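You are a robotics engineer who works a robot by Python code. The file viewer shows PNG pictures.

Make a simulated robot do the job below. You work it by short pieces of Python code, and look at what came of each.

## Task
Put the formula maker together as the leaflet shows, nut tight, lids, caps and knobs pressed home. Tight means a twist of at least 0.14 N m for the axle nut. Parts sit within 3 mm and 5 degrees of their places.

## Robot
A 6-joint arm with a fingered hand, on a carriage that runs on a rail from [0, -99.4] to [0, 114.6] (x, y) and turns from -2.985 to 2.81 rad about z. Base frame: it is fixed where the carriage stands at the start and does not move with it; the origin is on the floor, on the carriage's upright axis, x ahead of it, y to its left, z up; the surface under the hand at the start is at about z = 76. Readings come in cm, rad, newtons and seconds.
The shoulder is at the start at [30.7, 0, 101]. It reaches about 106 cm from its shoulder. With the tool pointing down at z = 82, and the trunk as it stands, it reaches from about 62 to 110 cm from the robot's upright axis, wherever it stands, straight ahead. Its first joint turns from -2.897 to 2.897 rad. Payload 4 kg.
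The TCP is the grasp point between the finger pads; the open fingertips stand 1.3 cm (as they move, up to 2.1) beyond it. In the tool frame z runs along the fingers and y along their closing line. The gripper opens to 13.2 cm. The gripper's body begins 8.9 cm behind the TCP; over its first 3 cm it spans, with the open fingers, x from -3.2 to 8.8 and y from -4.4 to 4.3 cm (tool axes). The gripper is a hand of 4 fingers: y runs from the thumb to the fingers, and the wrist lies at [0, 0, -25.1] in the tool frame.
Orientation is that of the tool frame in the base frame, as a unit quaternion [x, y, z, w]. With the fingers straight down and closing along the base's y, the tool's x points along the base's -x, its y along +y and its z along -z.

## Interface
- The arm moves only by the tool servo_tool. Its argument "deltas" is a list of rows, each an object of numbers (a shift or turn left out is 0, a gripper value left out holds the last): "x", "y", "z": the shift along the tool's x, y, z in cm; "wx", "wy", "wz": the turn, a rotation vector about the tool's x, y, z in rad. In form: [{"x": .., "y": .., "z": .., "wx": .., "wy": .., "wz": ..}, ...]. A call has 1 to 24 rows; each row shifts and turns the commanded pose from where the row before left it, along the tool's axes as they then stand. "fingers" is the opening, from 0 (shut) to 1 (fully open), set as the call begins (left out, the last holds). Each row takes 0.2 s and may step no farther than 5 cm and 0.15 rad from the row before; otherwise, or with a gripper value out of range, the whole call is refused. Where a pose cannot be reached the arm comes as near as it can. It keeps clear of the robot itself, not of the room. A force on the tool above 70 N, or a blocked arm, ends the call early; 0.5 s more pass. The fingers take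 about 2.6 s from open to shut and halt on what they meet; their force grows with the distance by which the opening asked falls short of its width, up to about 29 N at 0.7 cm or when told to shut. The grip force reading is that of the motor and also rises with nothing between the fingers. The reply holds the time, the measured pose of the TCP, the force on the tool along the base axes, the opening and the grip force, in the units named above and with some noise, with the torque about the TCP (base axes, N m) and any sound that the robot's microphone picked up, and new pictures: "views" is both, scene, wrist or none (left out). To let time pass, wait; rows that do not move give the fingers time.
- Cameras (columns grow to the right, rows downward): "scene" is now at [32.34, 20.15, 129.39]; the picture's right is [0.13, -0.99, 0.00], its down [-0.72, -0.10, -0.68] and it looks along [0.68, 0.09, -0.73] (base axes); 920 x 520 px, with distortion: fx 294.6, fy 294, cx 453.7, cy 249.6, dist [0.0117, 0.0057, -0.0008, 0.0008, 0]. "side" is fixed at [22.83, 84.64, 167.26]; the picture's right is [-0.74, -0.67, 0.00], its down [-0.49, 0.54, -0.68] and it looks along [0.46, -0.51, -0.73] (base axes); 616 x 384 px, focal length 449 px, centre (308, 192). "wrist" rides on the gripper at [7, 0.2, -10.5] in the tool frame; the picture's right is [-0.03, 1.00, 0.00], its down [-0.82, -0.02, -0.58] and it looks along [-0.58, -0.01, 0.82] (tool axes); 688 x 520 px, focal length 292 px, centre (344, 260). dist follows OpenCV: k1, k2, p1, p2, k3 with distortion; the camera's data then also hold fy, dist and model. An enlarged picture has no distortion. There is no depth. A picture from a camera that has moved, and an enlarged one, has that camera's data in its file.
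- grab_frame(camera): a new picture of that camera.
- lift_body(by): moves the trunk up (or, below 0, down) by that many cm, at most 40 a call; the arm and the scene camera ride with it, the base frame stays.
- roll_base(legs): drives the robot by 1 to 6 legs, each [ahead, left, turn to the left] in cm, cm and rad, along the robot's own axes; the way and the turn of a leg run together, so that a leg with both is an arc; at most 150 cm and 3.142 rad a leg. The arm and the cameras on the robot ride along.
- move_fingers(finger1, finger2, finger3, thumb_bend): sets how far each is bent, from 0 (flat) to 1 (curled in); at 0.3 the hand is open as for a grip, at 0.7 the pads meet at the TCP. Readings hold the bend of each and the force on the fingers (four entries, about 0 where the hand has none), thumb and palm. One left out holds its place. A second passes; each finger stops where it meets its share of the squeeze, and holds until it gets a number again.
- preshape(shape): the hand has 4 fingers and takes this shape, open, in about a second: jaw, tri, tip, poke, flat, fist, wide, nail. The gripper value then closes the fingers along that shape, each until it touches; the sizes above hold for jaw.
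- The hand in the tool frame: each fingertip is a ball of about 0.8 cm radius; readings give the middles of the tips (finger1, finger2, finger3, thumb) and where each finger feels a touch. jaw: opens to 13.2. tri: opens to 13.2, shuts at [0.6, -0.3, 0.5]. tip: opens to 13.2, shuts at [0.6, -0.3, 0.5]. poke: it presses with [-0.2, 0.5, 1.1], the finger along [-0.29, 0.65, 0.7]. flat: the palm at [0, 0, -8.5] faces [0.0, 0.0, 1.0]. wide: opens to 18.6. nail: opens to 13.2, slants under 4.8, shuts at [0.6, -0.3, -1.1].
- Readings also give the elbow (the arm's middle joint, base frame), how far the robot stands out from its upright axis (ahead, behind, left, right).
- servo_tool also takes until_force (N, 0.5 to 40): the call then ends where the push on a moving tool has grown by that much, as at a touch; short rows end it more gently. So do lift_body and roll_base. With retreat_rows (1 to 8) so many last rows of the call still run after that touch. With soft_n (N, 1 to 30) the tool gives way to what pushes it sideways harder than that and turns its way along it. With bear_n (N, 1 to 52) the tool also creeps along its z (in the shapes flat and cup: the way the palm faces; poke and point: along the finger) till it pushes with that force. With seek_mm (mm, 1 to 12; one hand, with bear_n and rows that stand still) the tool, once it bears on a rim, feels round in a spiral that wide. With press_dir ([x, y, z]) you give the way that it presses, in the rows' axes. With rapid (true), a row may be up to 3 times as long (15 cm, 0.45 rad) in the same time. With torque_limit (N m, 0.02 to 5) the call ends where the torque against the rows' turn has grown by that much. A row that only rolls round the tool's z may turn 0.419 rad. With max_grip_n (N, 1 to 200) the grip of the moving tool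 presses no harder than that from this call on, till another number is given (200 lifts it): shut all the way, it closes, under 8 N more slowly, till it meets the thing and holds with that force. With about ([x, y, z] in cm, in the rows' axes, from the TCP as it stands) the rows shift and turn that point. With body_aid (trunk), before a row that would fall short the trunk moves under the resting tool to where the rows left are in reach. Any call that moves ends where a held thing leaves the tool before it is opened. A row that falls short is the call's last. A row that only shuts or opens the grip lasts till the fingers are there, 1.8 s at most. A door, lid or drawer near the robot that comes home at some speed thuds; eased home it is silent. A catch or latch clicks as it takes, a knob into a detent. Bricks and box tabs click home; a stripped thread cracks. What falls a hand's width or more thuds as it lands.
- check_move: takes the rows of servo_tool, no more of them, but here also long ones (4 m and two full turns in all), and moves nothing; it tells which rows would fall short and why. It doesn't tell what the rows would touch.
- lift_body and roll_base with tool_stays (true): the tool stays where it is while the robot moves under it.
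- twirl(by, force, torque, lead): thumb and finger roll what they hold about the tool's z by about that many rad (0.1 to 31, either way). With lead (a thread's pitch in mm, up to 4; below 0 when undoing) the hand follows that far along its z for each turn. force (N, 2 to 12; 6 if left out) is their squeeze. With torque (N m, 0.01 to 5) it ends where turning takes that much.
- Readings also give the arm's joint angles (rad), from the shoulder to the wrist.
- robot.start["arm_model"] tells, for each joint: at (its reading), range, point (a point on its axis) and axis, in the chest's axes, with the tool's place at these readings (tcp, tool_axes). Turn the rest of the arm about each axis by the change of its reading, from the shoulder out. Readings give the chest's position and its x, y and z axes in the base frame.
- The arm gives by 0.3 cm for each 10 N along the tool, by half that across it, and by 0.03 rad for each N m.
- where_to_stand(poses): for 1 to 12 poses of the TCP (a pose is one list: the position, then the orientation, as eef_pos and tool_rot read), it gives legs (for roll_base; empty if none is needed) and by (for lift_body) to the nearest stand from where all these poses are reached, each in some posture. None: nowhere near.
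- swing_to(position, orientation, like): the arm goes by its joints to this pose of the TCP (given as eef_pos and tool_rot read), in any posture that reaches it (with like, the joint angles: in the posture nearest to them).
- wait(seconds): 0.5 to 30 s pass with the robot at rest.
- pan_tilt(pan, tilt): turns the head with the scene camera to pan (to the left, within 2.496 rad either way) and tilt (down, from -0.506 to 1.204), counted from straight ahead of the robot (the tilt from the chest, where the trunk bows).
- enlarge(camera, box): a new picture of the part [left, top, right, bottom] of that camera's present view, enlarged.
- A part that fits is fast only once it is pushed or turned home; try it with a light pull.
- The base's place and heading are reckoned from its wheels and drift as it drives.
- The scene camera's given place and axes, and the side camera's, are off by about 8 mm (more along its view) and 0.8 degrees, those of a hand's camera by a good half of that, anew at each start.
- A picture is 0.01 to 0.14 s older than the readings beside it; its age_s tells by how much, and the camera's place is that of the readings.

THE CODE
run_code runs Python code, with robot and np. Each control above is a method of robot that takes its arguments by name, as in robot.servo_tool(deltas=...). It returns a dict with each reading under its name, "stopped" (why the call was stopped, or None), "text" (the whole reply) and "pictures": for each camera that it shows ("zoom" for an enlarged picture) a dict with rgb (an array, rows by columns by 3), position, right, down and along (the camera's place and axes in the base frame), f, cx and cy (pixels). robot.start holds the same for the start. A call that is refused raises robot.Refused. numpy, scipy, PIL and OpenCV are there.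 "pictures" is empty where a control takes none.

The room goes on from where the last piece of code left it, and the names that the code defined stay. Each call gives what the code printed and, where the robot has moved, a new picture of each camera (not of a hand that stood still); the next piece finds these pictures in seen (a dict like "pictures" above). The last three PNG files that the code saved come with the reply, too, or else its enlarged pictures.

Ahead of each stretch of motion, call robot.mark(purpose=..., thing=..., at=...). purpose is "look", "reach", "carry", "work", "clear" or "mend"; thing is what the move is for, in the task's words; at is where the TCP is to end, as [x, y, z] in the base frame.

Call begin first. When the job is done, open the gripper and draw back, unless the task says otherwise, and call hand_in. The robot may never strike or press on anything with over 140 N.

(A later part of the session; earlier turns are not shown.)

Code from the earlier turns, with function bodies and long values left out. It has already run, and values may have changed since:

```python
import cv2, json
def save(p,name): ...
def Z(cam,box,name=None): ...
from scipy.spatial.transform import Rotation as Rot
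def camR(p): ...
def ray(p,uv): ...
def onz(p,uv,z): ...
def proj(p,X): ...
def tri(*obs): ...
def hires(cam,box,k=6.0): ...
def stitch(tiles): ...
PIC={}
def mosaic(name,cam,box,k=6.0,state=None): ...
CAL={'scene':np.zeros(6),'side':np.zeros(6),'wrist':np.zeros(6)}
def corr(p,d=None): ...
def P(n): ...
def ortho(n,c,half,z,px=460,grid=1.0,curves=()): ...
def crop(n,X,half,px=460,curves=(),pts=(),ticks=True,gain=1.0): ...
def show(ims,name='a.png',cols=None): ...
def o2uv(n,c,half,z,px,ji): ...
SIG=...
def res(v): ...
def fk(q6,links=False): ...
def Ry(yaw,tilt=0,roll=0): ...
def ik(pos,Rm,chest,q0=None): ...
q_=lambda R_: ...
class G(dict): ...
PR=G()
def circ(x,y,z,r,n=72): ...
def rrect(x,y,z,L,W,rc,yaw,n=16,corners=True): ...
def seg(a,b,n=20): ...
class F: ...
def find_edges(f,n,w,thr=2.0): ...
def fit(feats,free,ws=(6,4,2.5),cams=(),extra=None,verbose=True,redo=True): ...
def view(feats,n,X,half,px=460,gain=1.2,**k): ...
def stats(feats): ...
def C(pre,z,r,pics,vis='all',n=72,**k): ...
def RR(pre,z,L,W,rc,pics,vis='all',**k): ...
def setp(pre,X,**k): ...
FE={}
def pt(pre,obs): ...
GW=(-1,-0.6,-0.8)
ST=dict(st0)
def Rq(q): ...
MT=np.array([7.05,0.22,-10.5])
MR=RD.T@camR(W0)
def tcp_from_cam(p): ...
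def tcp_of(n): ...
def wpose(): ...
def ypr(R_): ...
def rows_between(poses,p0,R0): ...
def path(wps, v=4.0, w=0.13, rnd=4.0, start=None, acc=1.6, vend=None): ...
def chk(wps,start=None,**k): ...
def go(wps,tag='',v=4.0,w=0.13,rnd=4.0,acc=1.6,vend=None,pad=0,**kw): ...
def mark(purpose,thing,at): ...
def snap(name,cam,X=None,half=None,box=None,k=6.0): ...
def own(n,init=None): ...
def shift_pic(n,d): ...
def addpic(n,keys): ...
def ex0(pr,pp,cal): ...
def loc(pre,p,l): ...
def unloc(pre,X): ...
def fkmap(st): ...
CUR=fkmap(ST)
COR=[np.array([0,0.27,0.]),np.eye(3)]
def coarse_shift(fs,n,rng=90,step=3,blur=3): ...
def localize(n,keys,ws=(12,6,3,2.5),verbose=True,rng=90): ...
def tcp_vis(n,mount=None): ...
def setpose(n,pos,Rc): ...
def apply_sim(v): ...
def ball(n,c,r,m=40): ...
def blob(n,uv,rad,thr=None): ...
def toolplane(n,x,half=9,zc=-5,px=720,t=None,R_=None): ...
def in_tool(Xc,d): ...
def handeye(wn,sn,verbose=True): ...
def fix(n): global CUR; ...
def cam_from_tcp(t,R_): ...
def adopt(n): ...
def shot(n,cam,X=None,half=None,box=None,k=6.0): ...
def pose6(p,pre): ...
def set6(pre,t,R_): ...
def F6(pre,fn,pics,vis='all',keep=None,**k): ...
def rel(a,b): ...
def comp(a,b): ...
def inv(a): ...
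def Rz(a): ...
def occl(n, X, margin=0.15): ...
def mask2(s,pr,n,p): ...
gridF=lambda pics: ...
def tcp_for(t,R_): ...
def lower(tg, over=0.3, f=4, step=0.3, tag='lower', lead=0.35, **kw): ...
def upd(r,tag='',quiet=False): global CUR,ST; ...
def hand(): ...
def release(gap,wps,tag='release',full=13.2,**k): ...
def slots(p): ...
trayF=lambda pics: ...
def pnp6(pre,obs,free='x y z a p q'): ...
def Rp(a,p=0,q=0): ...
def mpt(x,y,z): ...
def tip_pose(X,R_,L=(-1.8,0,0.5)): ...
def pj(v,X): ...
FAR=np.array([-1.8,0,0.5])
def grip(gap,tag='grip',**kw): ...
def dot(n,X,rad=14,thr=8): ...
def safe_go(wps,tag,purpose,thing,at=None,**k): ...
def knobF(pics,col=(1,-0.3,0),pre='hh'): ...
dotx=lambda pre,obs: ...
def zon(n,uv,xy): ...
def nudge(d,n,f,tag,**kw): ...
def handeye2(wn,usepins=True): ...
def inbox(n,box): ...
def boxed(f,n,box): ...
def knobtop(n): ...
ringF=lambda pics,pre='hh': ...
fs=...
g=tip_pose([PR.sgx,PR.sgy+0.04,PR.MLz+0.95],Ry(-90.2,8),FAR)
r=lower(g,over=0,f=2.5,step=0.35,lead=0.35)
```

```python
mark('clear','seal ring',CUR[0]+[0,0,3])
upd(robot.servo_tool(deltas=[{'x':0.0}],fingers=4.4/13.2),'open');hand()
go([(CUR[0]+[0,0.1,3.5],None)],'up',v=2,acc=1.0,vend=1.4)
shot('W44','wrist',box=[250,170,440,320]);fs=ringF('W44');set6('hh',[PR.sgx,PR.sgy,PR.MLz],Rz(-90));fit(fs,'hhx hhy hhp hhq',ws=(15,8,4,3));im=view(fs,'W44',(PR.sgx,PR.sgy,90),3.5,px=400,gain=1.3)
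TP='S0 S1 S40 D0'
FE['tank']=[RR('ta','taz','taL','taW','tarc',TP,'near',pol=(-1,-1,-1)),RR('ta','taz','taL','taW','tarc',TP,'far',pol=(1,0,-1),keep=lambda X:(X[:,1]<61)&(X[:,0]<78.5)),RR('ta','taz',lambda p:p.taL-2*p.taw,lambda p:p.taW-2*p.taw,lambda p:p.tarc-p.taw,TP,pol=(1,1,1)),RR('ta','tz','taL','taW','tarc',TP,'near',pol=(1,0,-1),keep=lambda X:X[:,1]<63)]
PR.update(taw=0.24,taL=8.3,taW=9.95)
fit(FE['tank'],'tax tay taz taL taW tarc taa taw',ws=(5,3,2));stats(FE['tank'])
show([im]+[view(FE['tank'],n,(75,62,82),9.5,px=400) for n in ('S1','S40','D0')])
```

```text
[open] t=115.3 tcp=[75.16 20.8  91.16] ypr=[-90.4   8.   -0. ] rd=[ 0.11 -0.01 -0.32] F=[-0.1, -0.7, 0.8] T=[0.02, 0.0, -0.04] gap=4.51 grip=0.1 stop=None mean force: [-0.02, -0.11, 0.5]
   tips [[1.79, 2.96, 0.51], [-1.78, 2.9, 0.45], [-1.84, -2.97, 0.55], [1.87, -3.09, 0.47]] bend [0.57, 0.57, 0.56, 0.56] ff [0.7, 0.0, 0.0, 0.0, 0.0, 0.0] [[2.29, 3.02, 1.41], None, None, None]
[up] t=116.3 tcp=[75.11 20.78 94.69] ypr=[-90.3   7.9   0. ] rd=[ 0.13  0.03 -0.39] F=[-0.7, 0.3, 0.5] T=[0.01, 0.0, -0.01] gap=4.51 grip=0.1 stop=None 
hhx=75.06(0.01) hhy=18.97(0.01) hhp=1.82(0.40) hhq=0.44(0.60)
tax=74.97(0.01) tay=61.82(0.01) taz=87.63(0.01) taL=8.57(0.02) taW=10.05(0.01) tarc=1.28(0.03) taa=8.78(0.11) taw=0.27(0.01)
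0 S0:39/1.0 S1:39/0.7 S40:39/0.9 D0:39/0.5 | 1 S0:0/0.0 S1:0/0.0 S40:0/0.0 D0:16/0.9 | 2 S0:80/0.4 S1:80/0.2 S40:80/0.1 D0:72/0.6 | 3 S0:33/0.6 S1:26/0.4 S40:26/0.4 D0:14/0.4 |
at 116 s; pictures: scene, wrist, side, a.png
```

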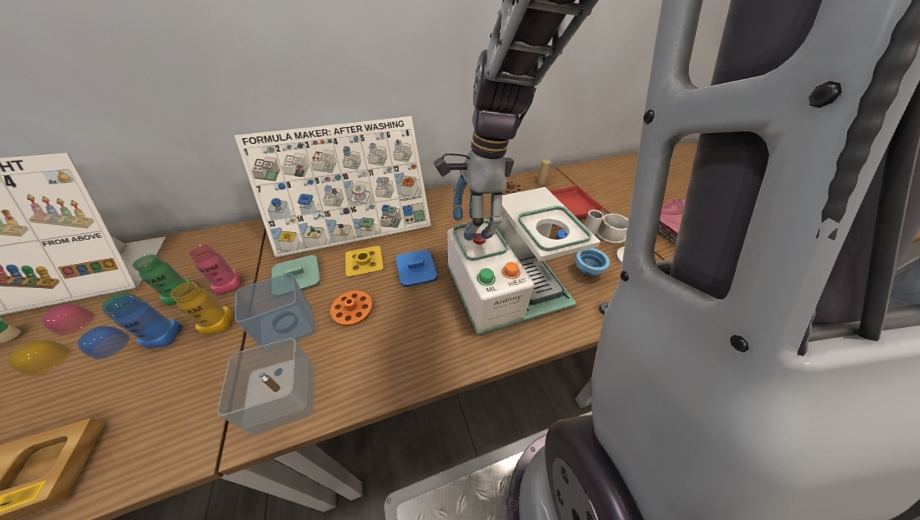

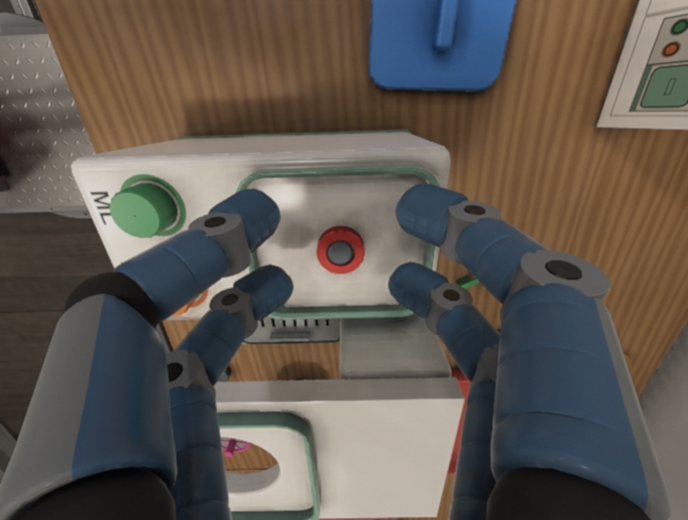

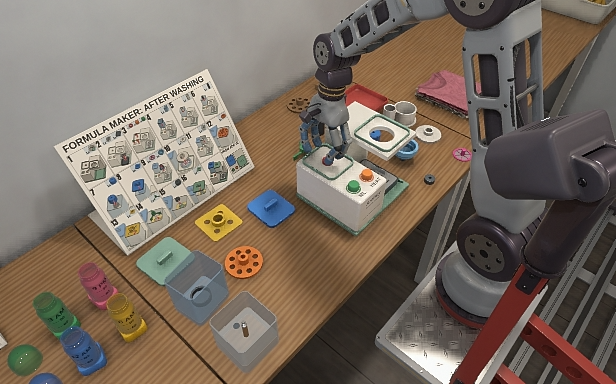

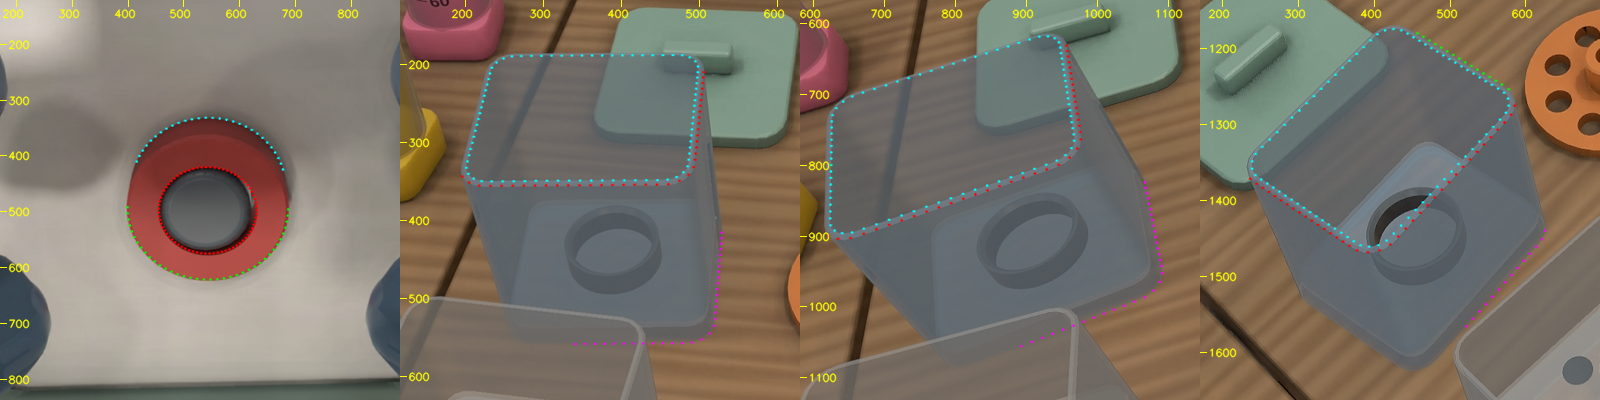

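```python
Rg=Ry(PR.taa-90);g=np.array([PR.tax,PR.tay,PR.taz-1.5])
def tankF(pics,pre='hh',bottom=False):
    H=lambda p:p.taz-p.tz
    o=[F6(pre,lambda p:rrect(0,0,H(p),p.taL-2*p.taw,p.taW-2*p.taw,p.tarc-p.taw,0),pics,pol=(1,1,1))]
    if bottom: o.append(F6(pre,lambda p:rrect(0,0,0,8.4,10.0,p.tarc,0),pics,'near'))
    return o
if safe_go([(np.array([75,50,95.5]),Rg),(g+[0,0,7.5],Rg),(g+[0,0,4.0],Rg)],'reach','reach','water tank',g,v=4.5,rnd=[3,2],fingers=10.0/13.2):
    hand();shot('W45','wrist',box=[130,60,560,420])
    set6('hh',[PR.tax,PR.tay,PR.tz],Rz(PR.taa));fs=tankF('W45')
    show([view(fs,'W45',(PR.tax,PR.tay,86),9.5,px=800,gain=1.4)])
```

```text
rows 13 margin 0.50
[reach] t=119.3 tcp=[74.73 61.8  90.22] ypr=[-81.1   0.2   0.1] rd=[ 0.27 -0.08 -0.43] F=[-0.2, -0.4, -0.5] T=[-0.02, -0.01, 0.02] gap=9.65 grip=0.1 stop=None 
   tips [[1.77, 5.77, 0.48], [-1.85, 5.89, 0.56], [-1.78, -5.79, 0.55], [1.93, -5.82, 0.52]] bend [0.4, 0.4, 0.4, 0.41] ff [0.0, 0.0, 0.1, 0.0, 0.0, 0.0]
at 119 s; pictures: scene, wrist, side, a.png
```

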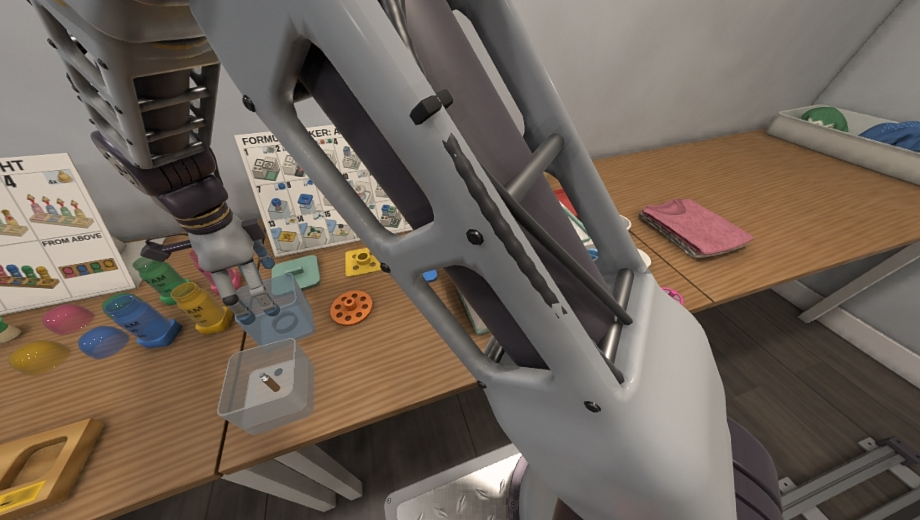

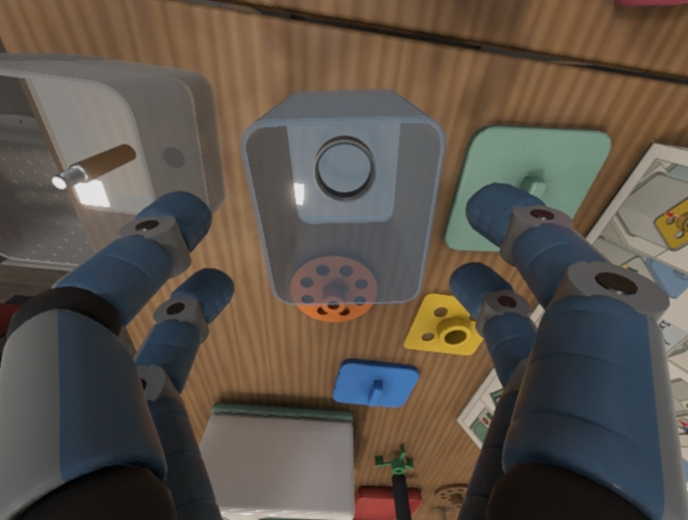

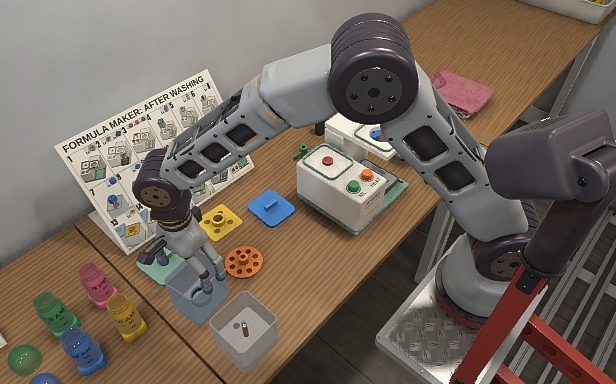

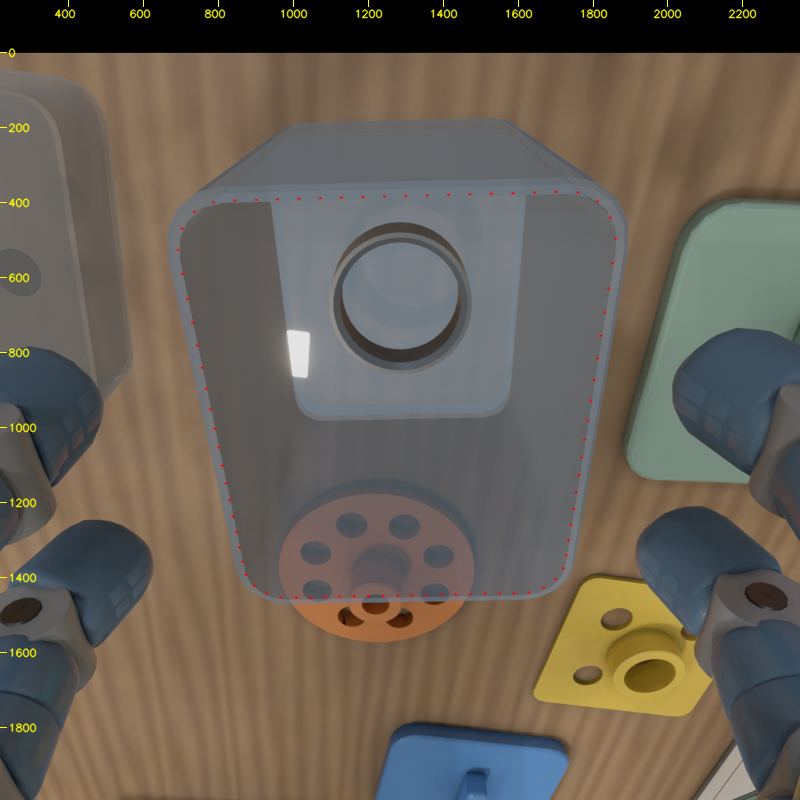

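```python
fn=fs+addpic('W45',[('yellow',(0,)),('wheel',(0,))]);fit(fn,[],ws=(20,10,5,3),cams=('W45',));stats(fn);fix('W45')
o,d=ray(P('W45'),(1286,665));print(zon('W45',(1286,665),[PR.tax,PR.tay]))
PR.update(clz=78.9,clb=77.8,cli=2.0,clo=2.25)
fc=[C('ta','clz','cli','W45',pol=(1,1,1),keep=lambda X:X[:,1]<61.5),C('ta','clz','clo','W45 S1 S40','far',pol=(0.3,1,1)),C('ta','clb','cli','W45 S1 S40 D0','far',pol=(-1,-1,-1)),C('ta','clb','clo','W45 S1 S40','near',pol=(1,1,1))]
fit(fc,'clz clb cli clo',ws=(14,7,3));stats(fc)
ims=[view(fc,n,(PR.tax,PR.tay,78.3),3.5,px=400,gain=1.2) for n in ('W45','S1')]
mark('reach','water tank',g);go([(g+[0,0,2.5],Rg),(g,Rg)],'down',v=1.8,acc=0.9,rnd=1)
grip(7.75,max_grip_n=18)
show(ims)
```

```text
W45 [ 0.035 -0.054  0.    -0.001 -0.004 -0.001] [0.01  0.011 0.008 0.001 0.001 0.001]
0 W45:68/0.6 | 1 W45:72/0.2 | 2 W45:36/0.9 | 
fix W45 tcp [74.722 61.841 90.198] [-81.199   0.161  -0.126] cor [-0.214  0.034  0.413] [-2.595  0.337 -1.218]
[74.965 61.823 78.666]
clz=79.05(0.02) clb=77.84(0.02) cli=1.96(0.01) clo=2.30(0.01)
0 W45:33/0.3 | 1 W45:7/1.3 S1:23/2.0 S40:17/1.6 | 2 W45:38/0.4 S1:33/0.2 S40:33/0.2 D0:33/0.2 | 3 W45:24/0.6 S1:33/0.2 S40:34/0.2 | 
[down] t=120.7 tcp=[75.05 61.94 86.13] ypr=[-81.2   0.1  -0.2] rd=[ 0.28 -0.05 -0.3 ] F=[0.8, -0.1, -0.6] T=[0.01, 0.03, -0.01] gap=9.65 grip=0.0 stop=None 
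[grip] t=121.8 tcp=[75.04 61.94 86.13] ypr=[-81.2   0.1  -0.2] rd=[ 0.29 -0.05 -0.26] F=[1.0, 0.0, 0.1] T=[0.0, -0.02, 0.0] gap=8.10 grip=18.1 stop=None mean force: [0.06, 0.0, -0.05]
   tips [[1.74, 4.65, 0.46], [-1.77, 4.72, 0.59], [-1.78, -4.87, 0.45], [1.94, -4.82, 0.49]] bend [0.46, 0.46, 0.45, 0.45] ff [5.5, 5.6, 6.1, 0.0, 4.6, 0.0] [[1.8, 4.18, 0.54], [-1.79, 4.23, 0.48], [-1.83, -4.25, 0.5], [1.9, -4.24, 0.5]]
at 122 s; pictures: scene, wrist, side, a.png
```

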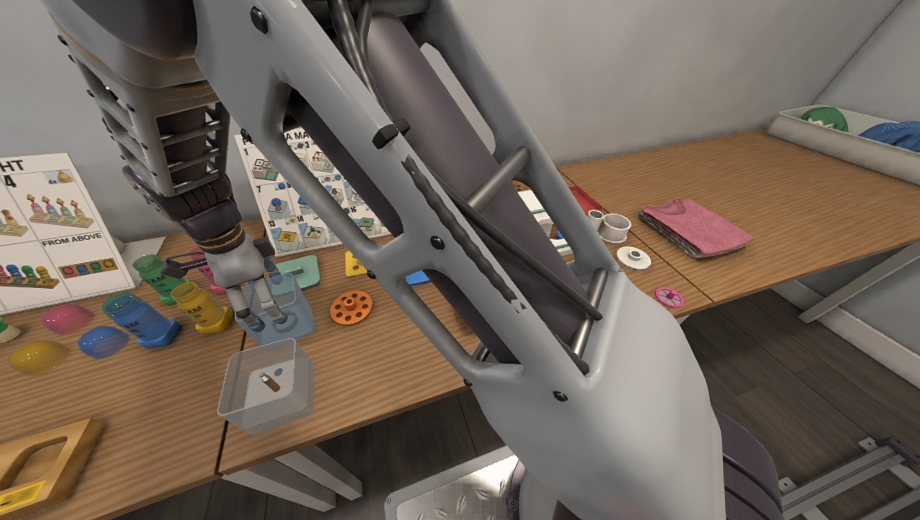

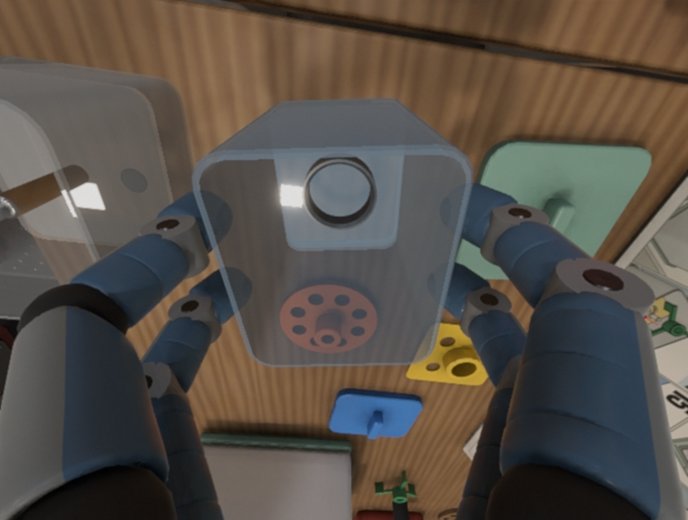

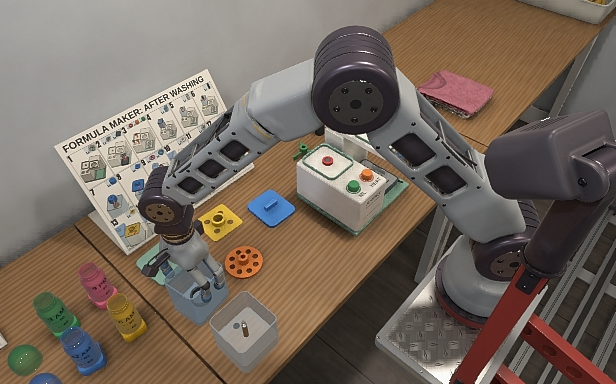

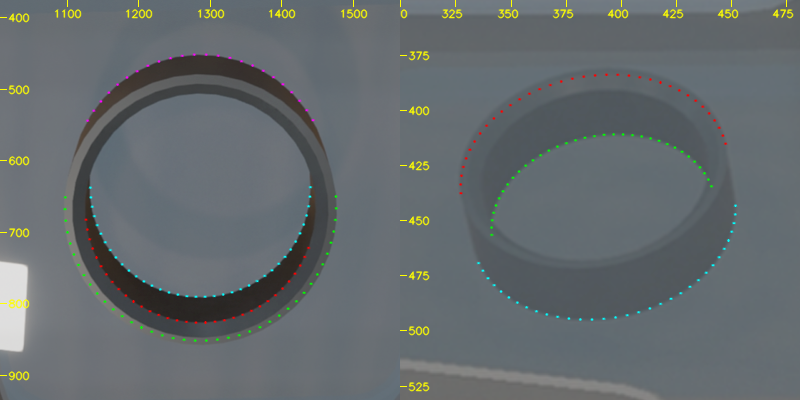

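```python
shot('W46','wrist',box=[180,80,490,380])
def tankF(pics,pre='hh',bottom=False):
    H=lambda p:p.taz-p.tz
    o=[F6(pre,lambda p:rrect(0,0,H(p),p.taL-2*p.taw,p.taW-2*p.taw,p.tarc-p.taw,0),pics,pol=(1,1,1)),F6(pre,lambda p:circ(0,0,p.clb-p.tz,p.cli),pics,'far',pol=(-1,-1,-1))]
    if bottom: o.append(F6(pre,lambda p:rrect(0,0,0,8.42,10.0,p.tarc,0),pics,'near'))
    return o
PIC['W46']['occ']=False;fs=tankF('W46');fit(fs,'hhx hhy hhz hha hhp hhq',ws=(25,12,5,3));stats(fs);HOLD=rel(CUR,pose6(PR,'hh'));print(HOLD[0]);im=view(fs,'W46',(PR.tax,PR.tay,85),8,px=400,gain=1.3)
tg=tcp_for([PR.tsx,19.05,PR.tsz+0.9],Rz(89.85));print(tg[0],ypr(tg[1]))
wp=[(CUR[0]+[0,-0.3,5],Ry(-79)),(np.array([75,42,102.5]),Ry(-35)),(tg[0]+[0,1,2.3],tg[1]),tg]
if safe_go(wp,'carry','carry','water tank',tg[0]-[0,0,1.7],v=3.6,w=0.14,rnd=[3,7,1.5],acc=1.1):
    hand();shot('W47','wrist',box=[180,60,490,380]);shot('S47','scene',box=[435,165,530,290]);shot('D47','side',box=[295,95,370,195])
    for n in ('W47','S47','D47'): PIC[n]['occ']=False
    set6('hh',*comp(CUR,HOLD));fs=tankF('W47 S47 D47',bottom=True)
    show([im]+[crop(n,(PR.tsx,19.05,93),9,px=400,gain=1.3) for n in ('W47',)],'b.png')
    show([crop(n,(PR.tsx-1,19.05,92),h,px=520,gain=1.3,curves=[f.geo(PR,n)[0][f.mask(PR,n,P(n))] for f in FE['tseat']+fs+FE['rings'][::2]]) for n,h in (('W47',10),('S47',8.5),('D47',8.5))])
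```

```text
hhx=74.98(0.01) hhy=61.73(0.01) hhz=76.46(0.00) hha=8.87(0.05) hhp=0.12(0.04) hhq=-0.18(0.03)
0 W46:73/0.4 | 1 W46:39/0.3 | 
[-0.216 -0.06   9.663]
[ 74.751  19.127 100.784] [-0.244  0.27  -0.093]
rows 18 margin 0.58
[carry] t=126.0 tcp=[ 74.75  19.08 100.65] ypr=[0.  0.2 0. ] rd=[ 0.24  0.01 -0.32] F=[-0.2, 0.5, -1.3] T=[0.03, 0.03, 0.01] gap=7.94 grip=8.9 stop=None 
   tips [[1.74, 4.65, 0.46], [-1.77, 4.72, 0.59], [-1.78, -4.87, 0.45], [1.94, -4.82, 0.49]] bend [0.46, 0.46, 0.45, 0.46] ff [7.6, 7.6, 8.1, 0.0, 6.9, 0.1] [[1.85, 4.1, 0.44], [-1.8, 4.12, 0.47], [-1.79, -4.25, 0.56], [1.91, -4.42, 0.57]]
at 126 s; pictures: scene, wrist, side, b.png, a.png
```

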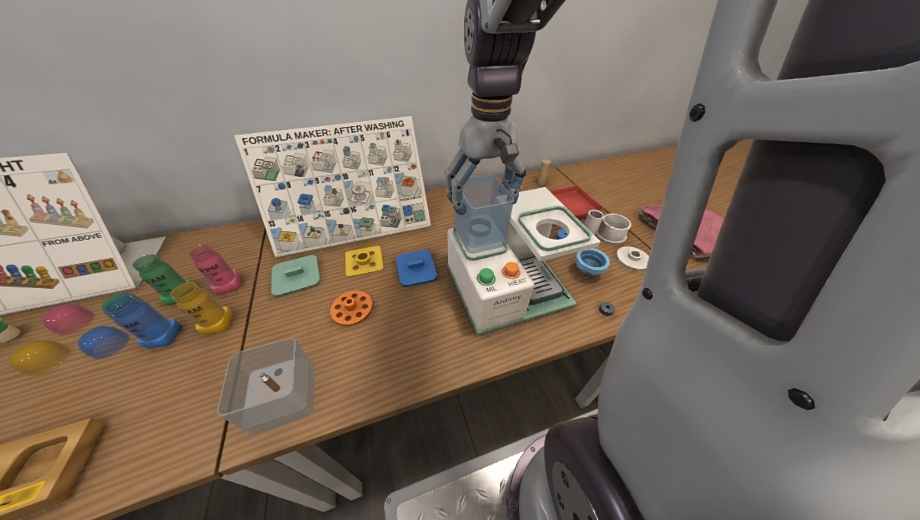

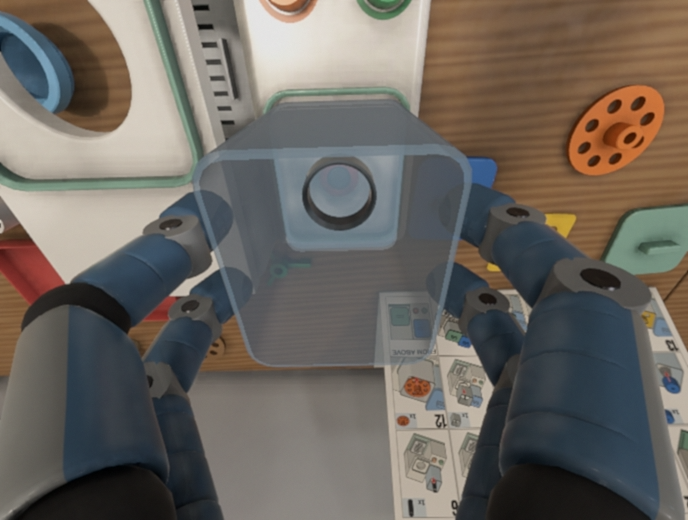

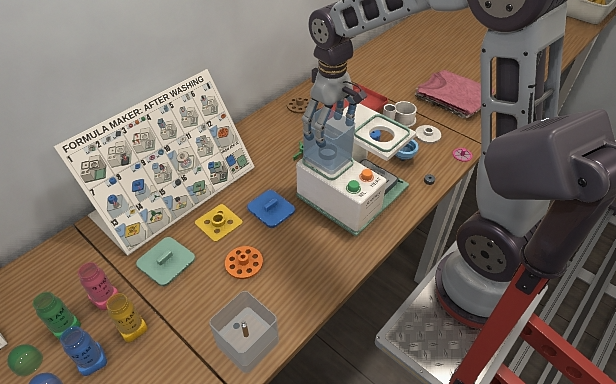

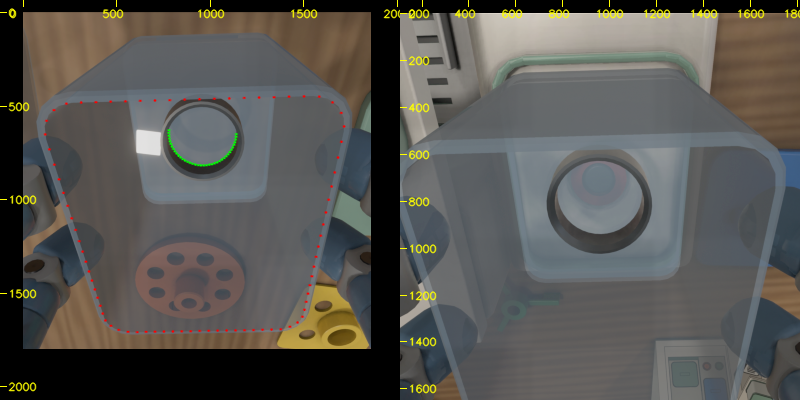

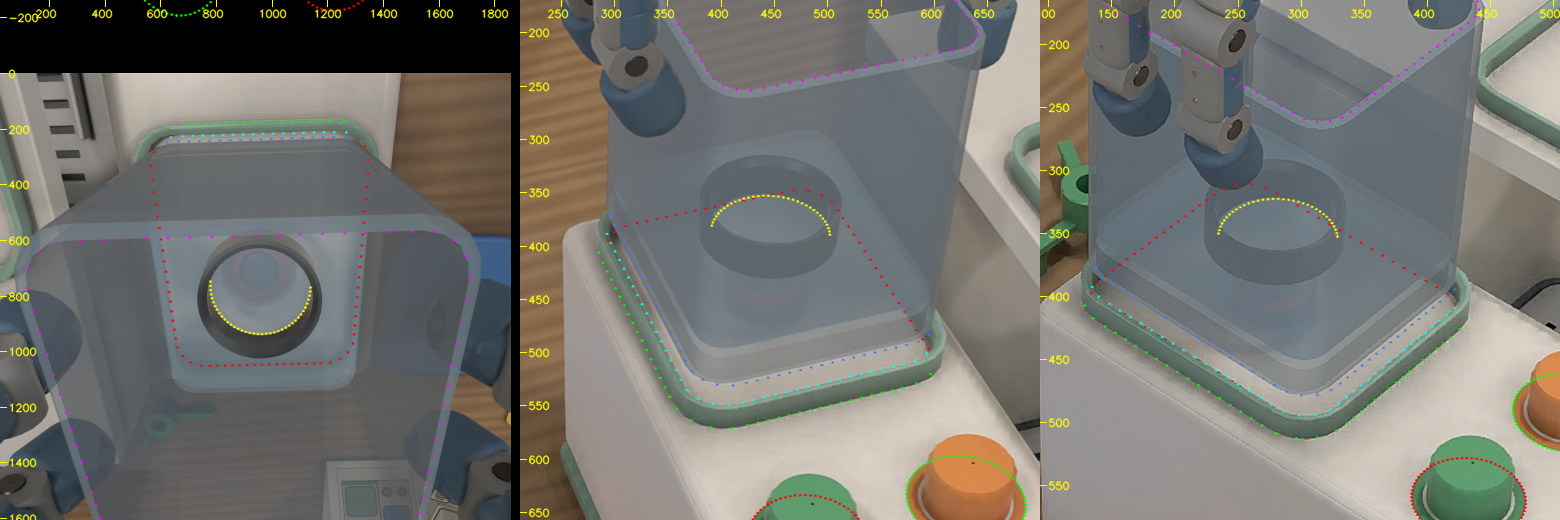

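```python
PR.update(toL=8.42,toW=10.0)
fs=tankF('W47 S47 D47')+[F6('hh',lambda p:rrect(0,0,0,p.toL,p.toW,p.tarc,0),'W47 S47 D47','near',pol=(1,0.8,0.5))]
fn=[RR('ts','MLz','tsL','tsW','tsrc','W47 S47 D47','near',pol=(1,.6,.8)),RR('ts','tsz','tsLi','tsWi',lambda p:p.tsrc-.4,'W47 S47 D47','near',pol=GW)]
SIG['D47']=np.array([.03,.03,.03,.0003,.0003,.0003])
fit(fs+fn,'hhx hhy hhz hha hhp hhq toL toW',ws=(8,5,3,2.5),cams=('W47','S47','D47'));stats(fs+fn);fix('W47')
HOLD=rel(CUR,pose6(PR,'hh'));print(HOLD[0],PR.tsx,PR.tsy,PR.sgx,PR.sgy)
show([view(fs+fn,n,(PR.tsx-1,19.05,91),7,px=520,gain=1.3) for n in ('W47','S47','D47')])
```

```text
hhx=75.01(0.01) hhy=19.09(0.02) hhz=91.03(0.02) hha=90.14(0.08) hhp=-0.29(0.07) hhq=-0.34(0.06) toL=8.48(0.04) toW=10.01(0.01)
W47 [ 0.039  0.055 -0.046 -0.     0.002  0.001] [0.026 0.021 0.021 0.001 0.001 0.001]
S47 [-0.01  -0.006 -0.021  0.     0.    -0.   ] [0.028 0.026 0.041 0.    0.    0.001]
D47 [ 0.008  0.005 -0.    -0.     0.     0.   ] [0.023 0.023 0.029 0.    0.    0.   ]
0 W47:73/0.4 S47:65/0.3 D47:51/0.4 | 1 W47:38/0.2 S47:31/0.2 D47:31/0.4 | 2 W47:18/0.2 S47:35/0.6 D47:34/0.5 | 3 W47:17/0.1 S47:36/0.2 D47:39/0.3 | 4 W47:17/0.9 S47:36/0.3 D47:37/0.3 | 
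fix W47 tcp [ 74.768  19.137 100.718] [0.018 0.187 0.122] cor [-0.191  0.091  0.484] [-0.629  0.037 -1.464]
[-0.27  -0.067  9.685] 74.92135407889161 19.08934797529725 74.92461714279409 19.009991373299897
at 126 s; pictures: a.png
```

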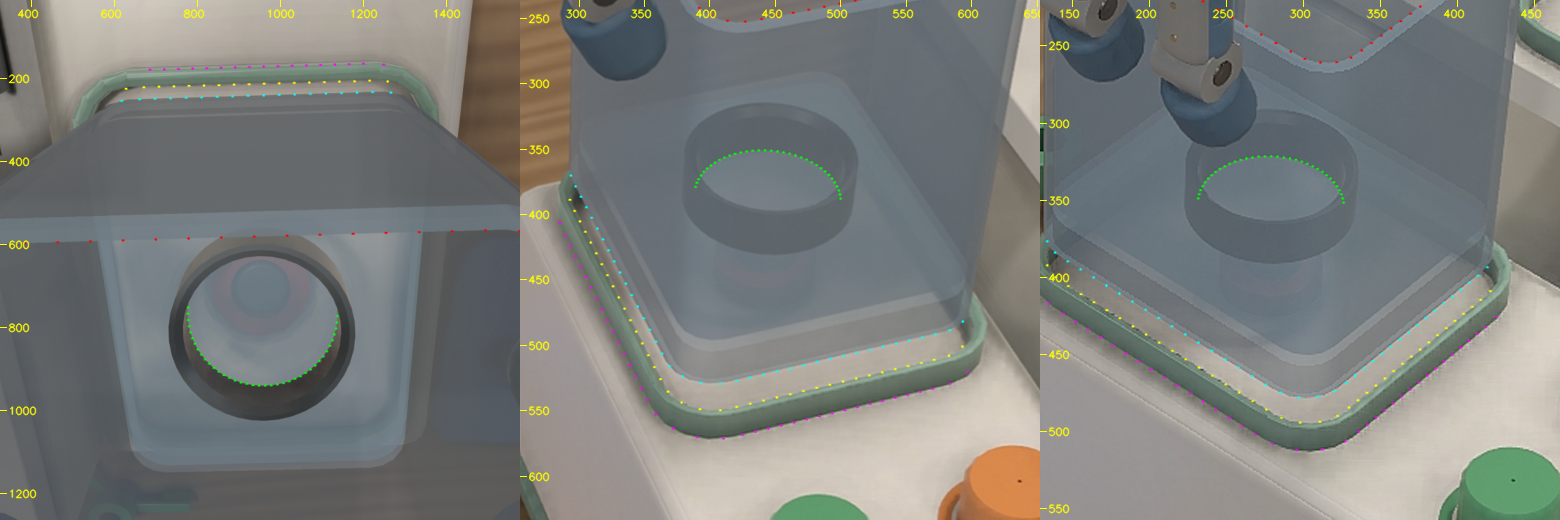

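```python
tg=tcp_for([74.92,19.07,PR.MLz],Rz(89.97));print(tg[0],ypr(tg[1]))
mark('carry','water tank',tg[0])
lower(tg,over=0.35,f=6,step=0.2,lead=0.2);hand()
print('tank bottom',comp(CUR,HOLD)[0])
shot('S48','scene',box=[435,165,530,290]);shot('D48','side',box=[295,95,370,195])
for n in ('S48','D48'): PIC[n]['occ']=False
set6('hh',*comp(CUR,HOLD));fs=tankF('S48 D48');fit(fs,'hhx hhy hhz hha hhp hhq',ws=(8,4,3));stats(fs)
show([view(fs,n,(PR.tsx-1,19.05,94),9,px=520,gain=1.3) for n in ('S48','D48')])
```

```text
[74.739 19.166 99.149] [-0.152  0.526 -0.168]
[lower] t=128.8 tcp=[74.8  19.24 99.26] ypr=[-0.1  0.3 -0.2] rd=[ 0.21 -0.21 -0.4 ] F=[-0.6, -0.3, 0.1] T=[0.06, 0.04, 0.01] gap=7.93 grip=8.4 stop=stopped in row 10: the force on the tool changed by as much as was asked; the commanded pose now lies on the row's line, as far along as the tool got 
   tips [[1.74, 4.65, 0.46], [-1.77, 4.72, 0.59], [-1.78, -4.87, 0.45], [1.94, -4.82, 0.49]] bend [0.46, 0.46, 0.45, 0.46] ff [7.9, 7.8, 8.6, 0.1, 7.0, 0.0] [[1.8, 4.07, 0.59], [-1.86, 4.08, 0.45], [-1.83, -4.48, 0.53], [1.84, -4.36, 0.49]]
tank bottom [75.012 19.135 89.576]
hhx=75.00(0.04) hhy=19.05(0.03) hhz=89.53(0.03) hha=90.10(0.26) hhp=-0.09(0.10) hhq=0.07(0.08)
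0 S48:66/0.1 D48:58/0.1 | 1 S48:31/0.1 D48:31/0.1 |
at 129 s; pictures: scene, wrist, side, a.png
```

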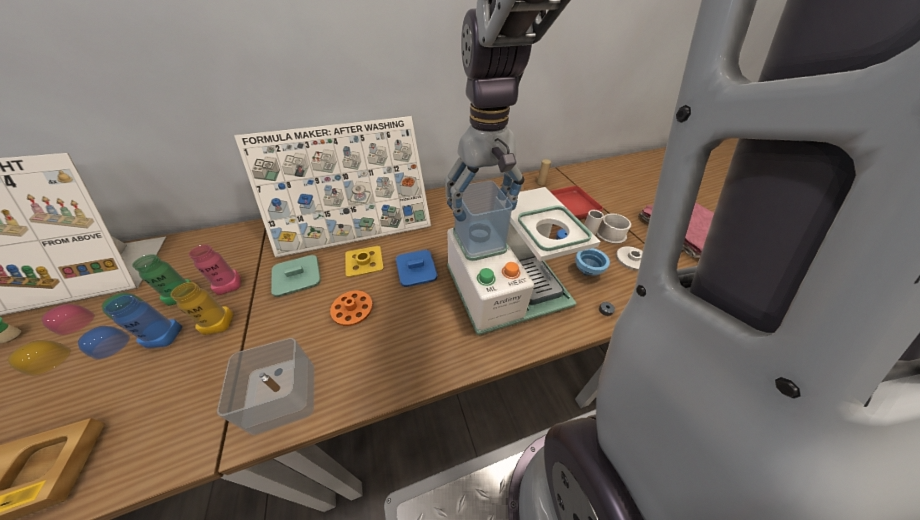

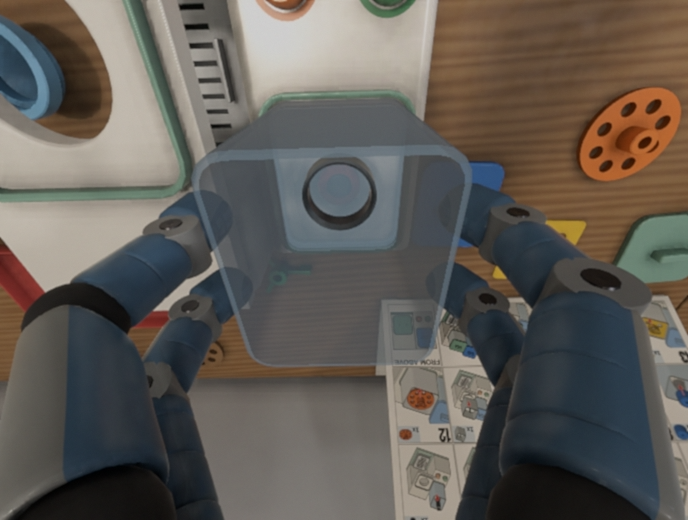

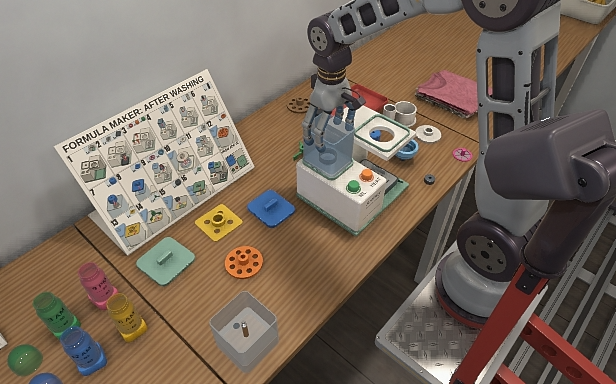

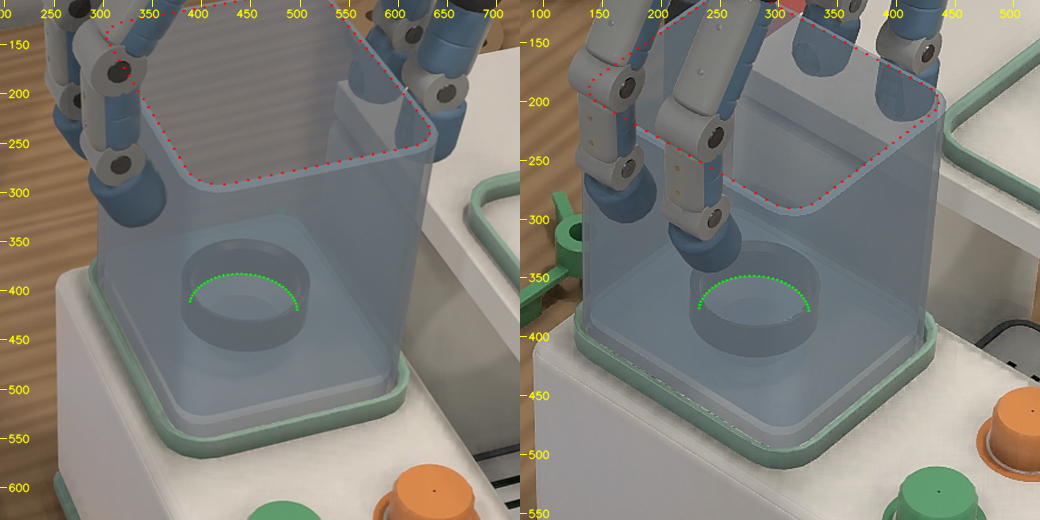

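```python
set6('TK',*pose6(PR,'hh'))
mark('clear','water tank',CUR[0]+[0,0,5])
upd(robot.servo_tool(deltas=[{'x':0.0}],fingers=9.9/13.2),'open');hand()
go([(CUR[0]+[0,0,5.0],None)],'up',v=2.5,acc=1.2,vend=1.6)
def tool_ray(n,uv):
    p=PIC[n];d=CAL['wrist'];Rc=MR@Rot.from_rotvec(d[3:]).as_matrix();return MT+MR@d[:3],Rc@np.array([(uv[0]-p['cx'])/p['f'],(uv[1]-p['cy'])/p['f'],1])
def wplane(n,x,px=480,half=6,yc=2,zc=-3):
    p=PIC[n];d=CAL['wrist'];Rc=MR@Rot.from_rotvec(d[3:]).as_matrix();o=MT+MR@d[:3]
    s=2*half/px;ii,jj=np.mgrid[0:px,0:px];L=np.stack([np.full(ii.shape,x,float),yc-half+(jj+.5)*s,zc-half+(ii+.5)*s],-1);c=(L-o)@Rc
    im=cv2.remap(p['rgb'],(p['f']*c[...,0]/c[...,2]+p['cx']).astype(np.float32),(p['f']*c[...,1]/c[...,2]+p['cy']).astype(np.float32),cv2.INTER_LINEAR);im=np.ascontiguousarray((255*(im/255.)**0.6).astype(np.uint8))
    for y in range(int(yc-half),int(yc+half)+1):
        cv2.putText(im,str(y),(int((y-yc+half)/s)-5,10),0,0.38,(255,255,0),1)
        for z in range(int(zc-half),int(zc+half)+1): cv2.circle(im,(int((y-yc+half)/s),int((z-zc+half)/s)),1,(0,255,255),-1)
    for z in range(int(zc-half),int(zc+half)+1): cv2.putText(im,str(z),(1,int((z-zc+half)/s)+4),0,0.38,(255,255,0),1)
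    return im
for n in ('W3','W37','W18','W33'): print(n,PIC[n]['state']['fingertips'])
show([wplane(n,2.65,yc=0,half=7,px=560) for n in ('W3','W37','W33')])
```

```text
[open] t=130.3 tcp=[74.76 19.21 99.21] ypr=[ 0.   0.3 -0.3] rd=[ 0.26 -0.18 -0.35] F=[-0.1, 0.3, -0.3] T=[0.0, -0.04, 0.0] gap=9.69 grip=0.0 stop=None mean force: [0.04, 0.05, 0.1]
   tips [[1.77, 5.67, 0.45], [-1.8, 5.69, 0.56], [-1.83, -5.71, 0.5], [1.91, -5.69, 0.54]] bend [0.4, 0.4, 0.4, 0.41] ff [0.0, 0.0, 0.1, 0.0, 0.1, 0.0] 
[up] t=131.6 tcp=[ 74.79  19.19 104.22] ypr=[-0.   0.2 -0.4] rd=[ 0.11 -0.09 -0.49] F=[-0.6, -0.4, 0.8] T=[-0.02, -0.03, 0.02] gap=9.69 grip=0.0 stop=None 
W3 [[1.75, 0.67, 0.61], [-1.73, 0.74, 0.67], [-1.78, -0.66, 0.64], [1.81, -0.43, 0.66]]
W37 [[1.83, 1.84, 0.36], [-1.81, 1.83, 0.48], [-1.79, -1.92, 0.48], [1.8, -1.78, 0.49]]
W18 [[1.82, 2.28, 0.54], [-1.8, 2.41, 0.45], [-1.8, -2.39, 0.47], [1.81, -2.82, 0.54]]
W33 [[1.78, 2.7, 0.52], [-1.76, 2.69, 0.46], [-1.88, -2.78, 0.52], [1.85, -2.72, 0.65]]
at 132 s; pictures: scene, wrist, side, a.png
```

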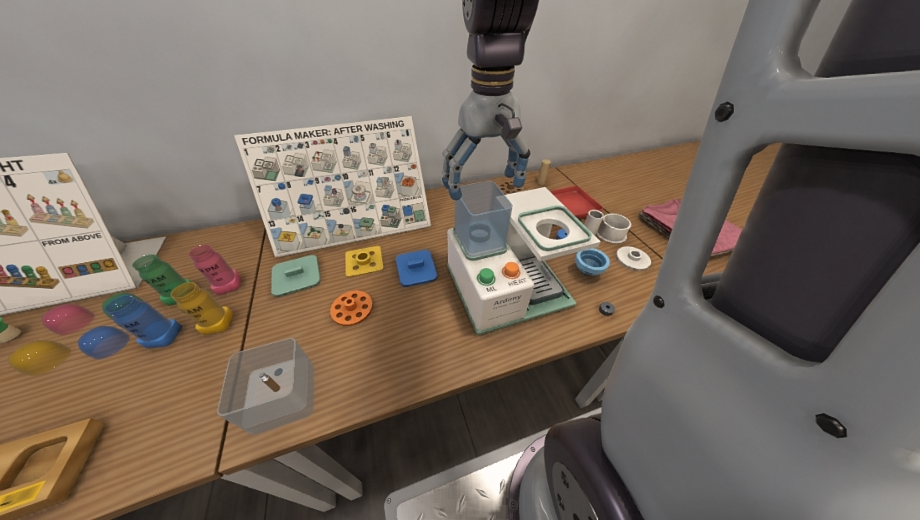

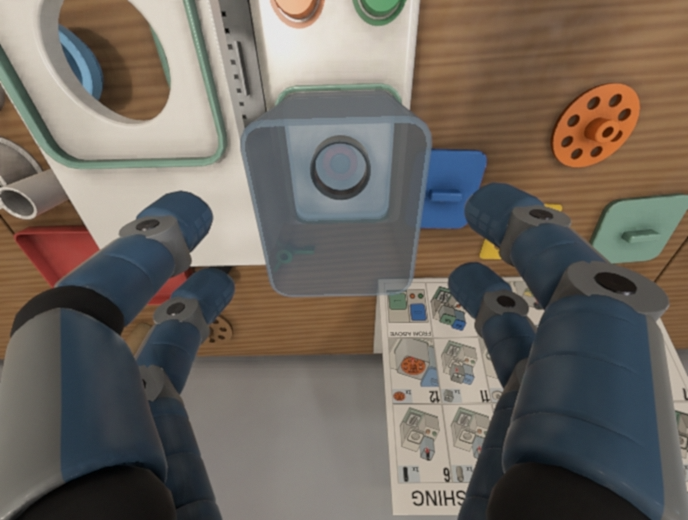

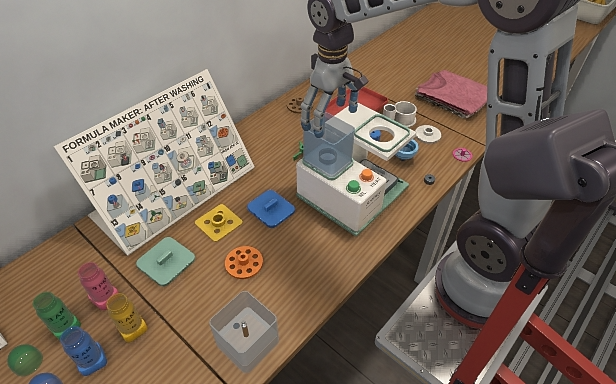

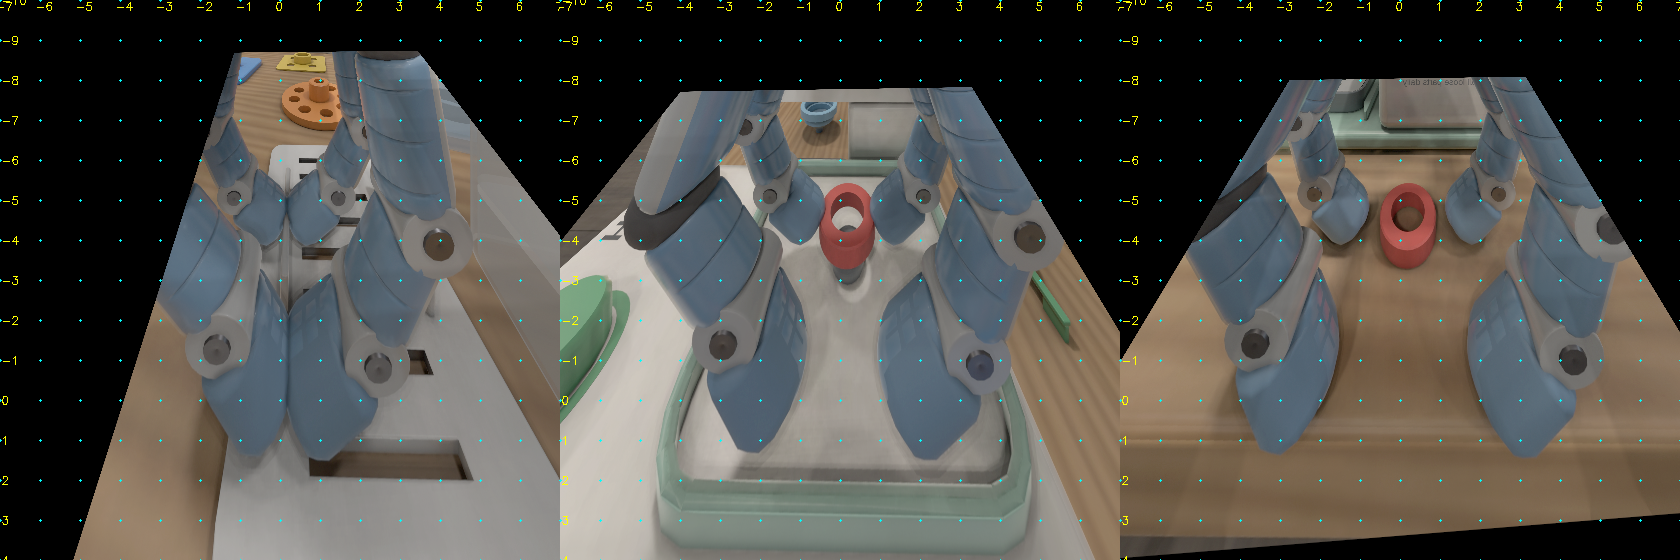

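```python
shot('W49','wrist',box=[30,0,450,310]);PIC['W49']['occ']=False
set6('hh',*pose6(PR,'TK'));fs=tankF('W49');fn=[C('ML','MLz','MLr','W49',pol=(1,1,1),keep=lambda X:X[:,0]>65.5)]+addpic('W49',['hole'])
shot('S49','scene',box=[435,165,610,290]);shot('D49','side',box=[295,95,420,195])
for n in ('S49','D49'): PIC[n]['occ']=False
SIG['D49']=SIG['D47'];fs=tankF('W49 S49 D49')
fit(fs+fn,'hhx hhy hhz hha',ws=(8,4,3),cams=('W49',));stats(fs+fn);PR['hhp']=PR['hhq']=0;set6('TK',*pose6(PR,'hh'))
COR[0]=np.array([-0.2,0.04,0.42]);COR[1]=Rot.from_rotvec([-0.0008,-0.0005,-0.0003]).as_matrix();upd(dict(ST),'x',True)
Rg=Ry(-90);g=np.array([PR.slx,PR.sly,PR.slz+0.5-0.38]);print(g)
if safe_go([(np.array([77,0,102.]),Ry(-40)),(g+[0,1,10],Ry(-85)),(g+[0,0,2.6],Rg)],'reach','reach','filter sleeve',g,v=4.2,w=0.145,rnd=[6,4],fingers=3.5/13.2):
    hand();shot('W50','wrist',box=[170,40,520,400])
    fn=addpic('W50',['sleeve',('cap',(0,))]);fit(fn,[],ws=(25,12,5,3),cams=('W50',));stats(fn);fix('W50')
    show([view(fn,'W50',(PR.slx,PR.sly+2,81),9,px=600,gain=1.3)])
```

```text
hhx=75.01(0.01) hhy=19.03(0.01) hhz=89.52(0.01) hha=90.05(0.07)
W49 [-0.102 -0.013  0.098  0.001  0.002  0.001] [0.014 0.016 0.012 0.001 0.001 0.001]
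0 W49:66/0.3 S49:69/0.2 D49:57/0.3 | 1 W49:38/0.3 S49:31/0.1 D49:31/0.3 | 2 W49:23/0.4 | 3 W49:24/0.7 | 4 W49:30/0.6 | 
[ 80.459 -17.352  83.903]
rows 15 margin 0.63
[reach] t=134.9 tcp=[ 80.24 -17.31  86.36] ypr=[-90.2   0.2  -0.4] rd=[ 0.23 -0.07 -0.36] F=[-0.5, -0.2, -0.3] T=[0.0, -0.01, 0.01] gap=3.45 grip=0.1 stop=None 
   tips [[1.86, 2.53, 0.47], [-1.86, 2.5, 0.54], [-1.79, -2.48, 0.43], [1.85, -2.52, 0.51]] bend [0.6, 0.6, 0.6, 0.59] ff [0.0, 0.1, 0.1, 0.0, 0.0, 0.0] 

W50 [-0.062  0.189  0.108  0.003  0.001  0.   ] [0.017 0.013 0.017 0.001 0.001 0.001]
0 W50:70/0.3 | 1 W50:14/2.0 | 2 W50:26/0.5 | 3 W50:0/0.0 | 
fix W50 tcp [ 80.181 -17.497  86.366] [-90.222   0.33   -0.373] cor [-0.262 -0.15   0.423] [ 1.693 -1.161 -0.344]
at 135 s; pictures: scene, wrist, side, a.png
```

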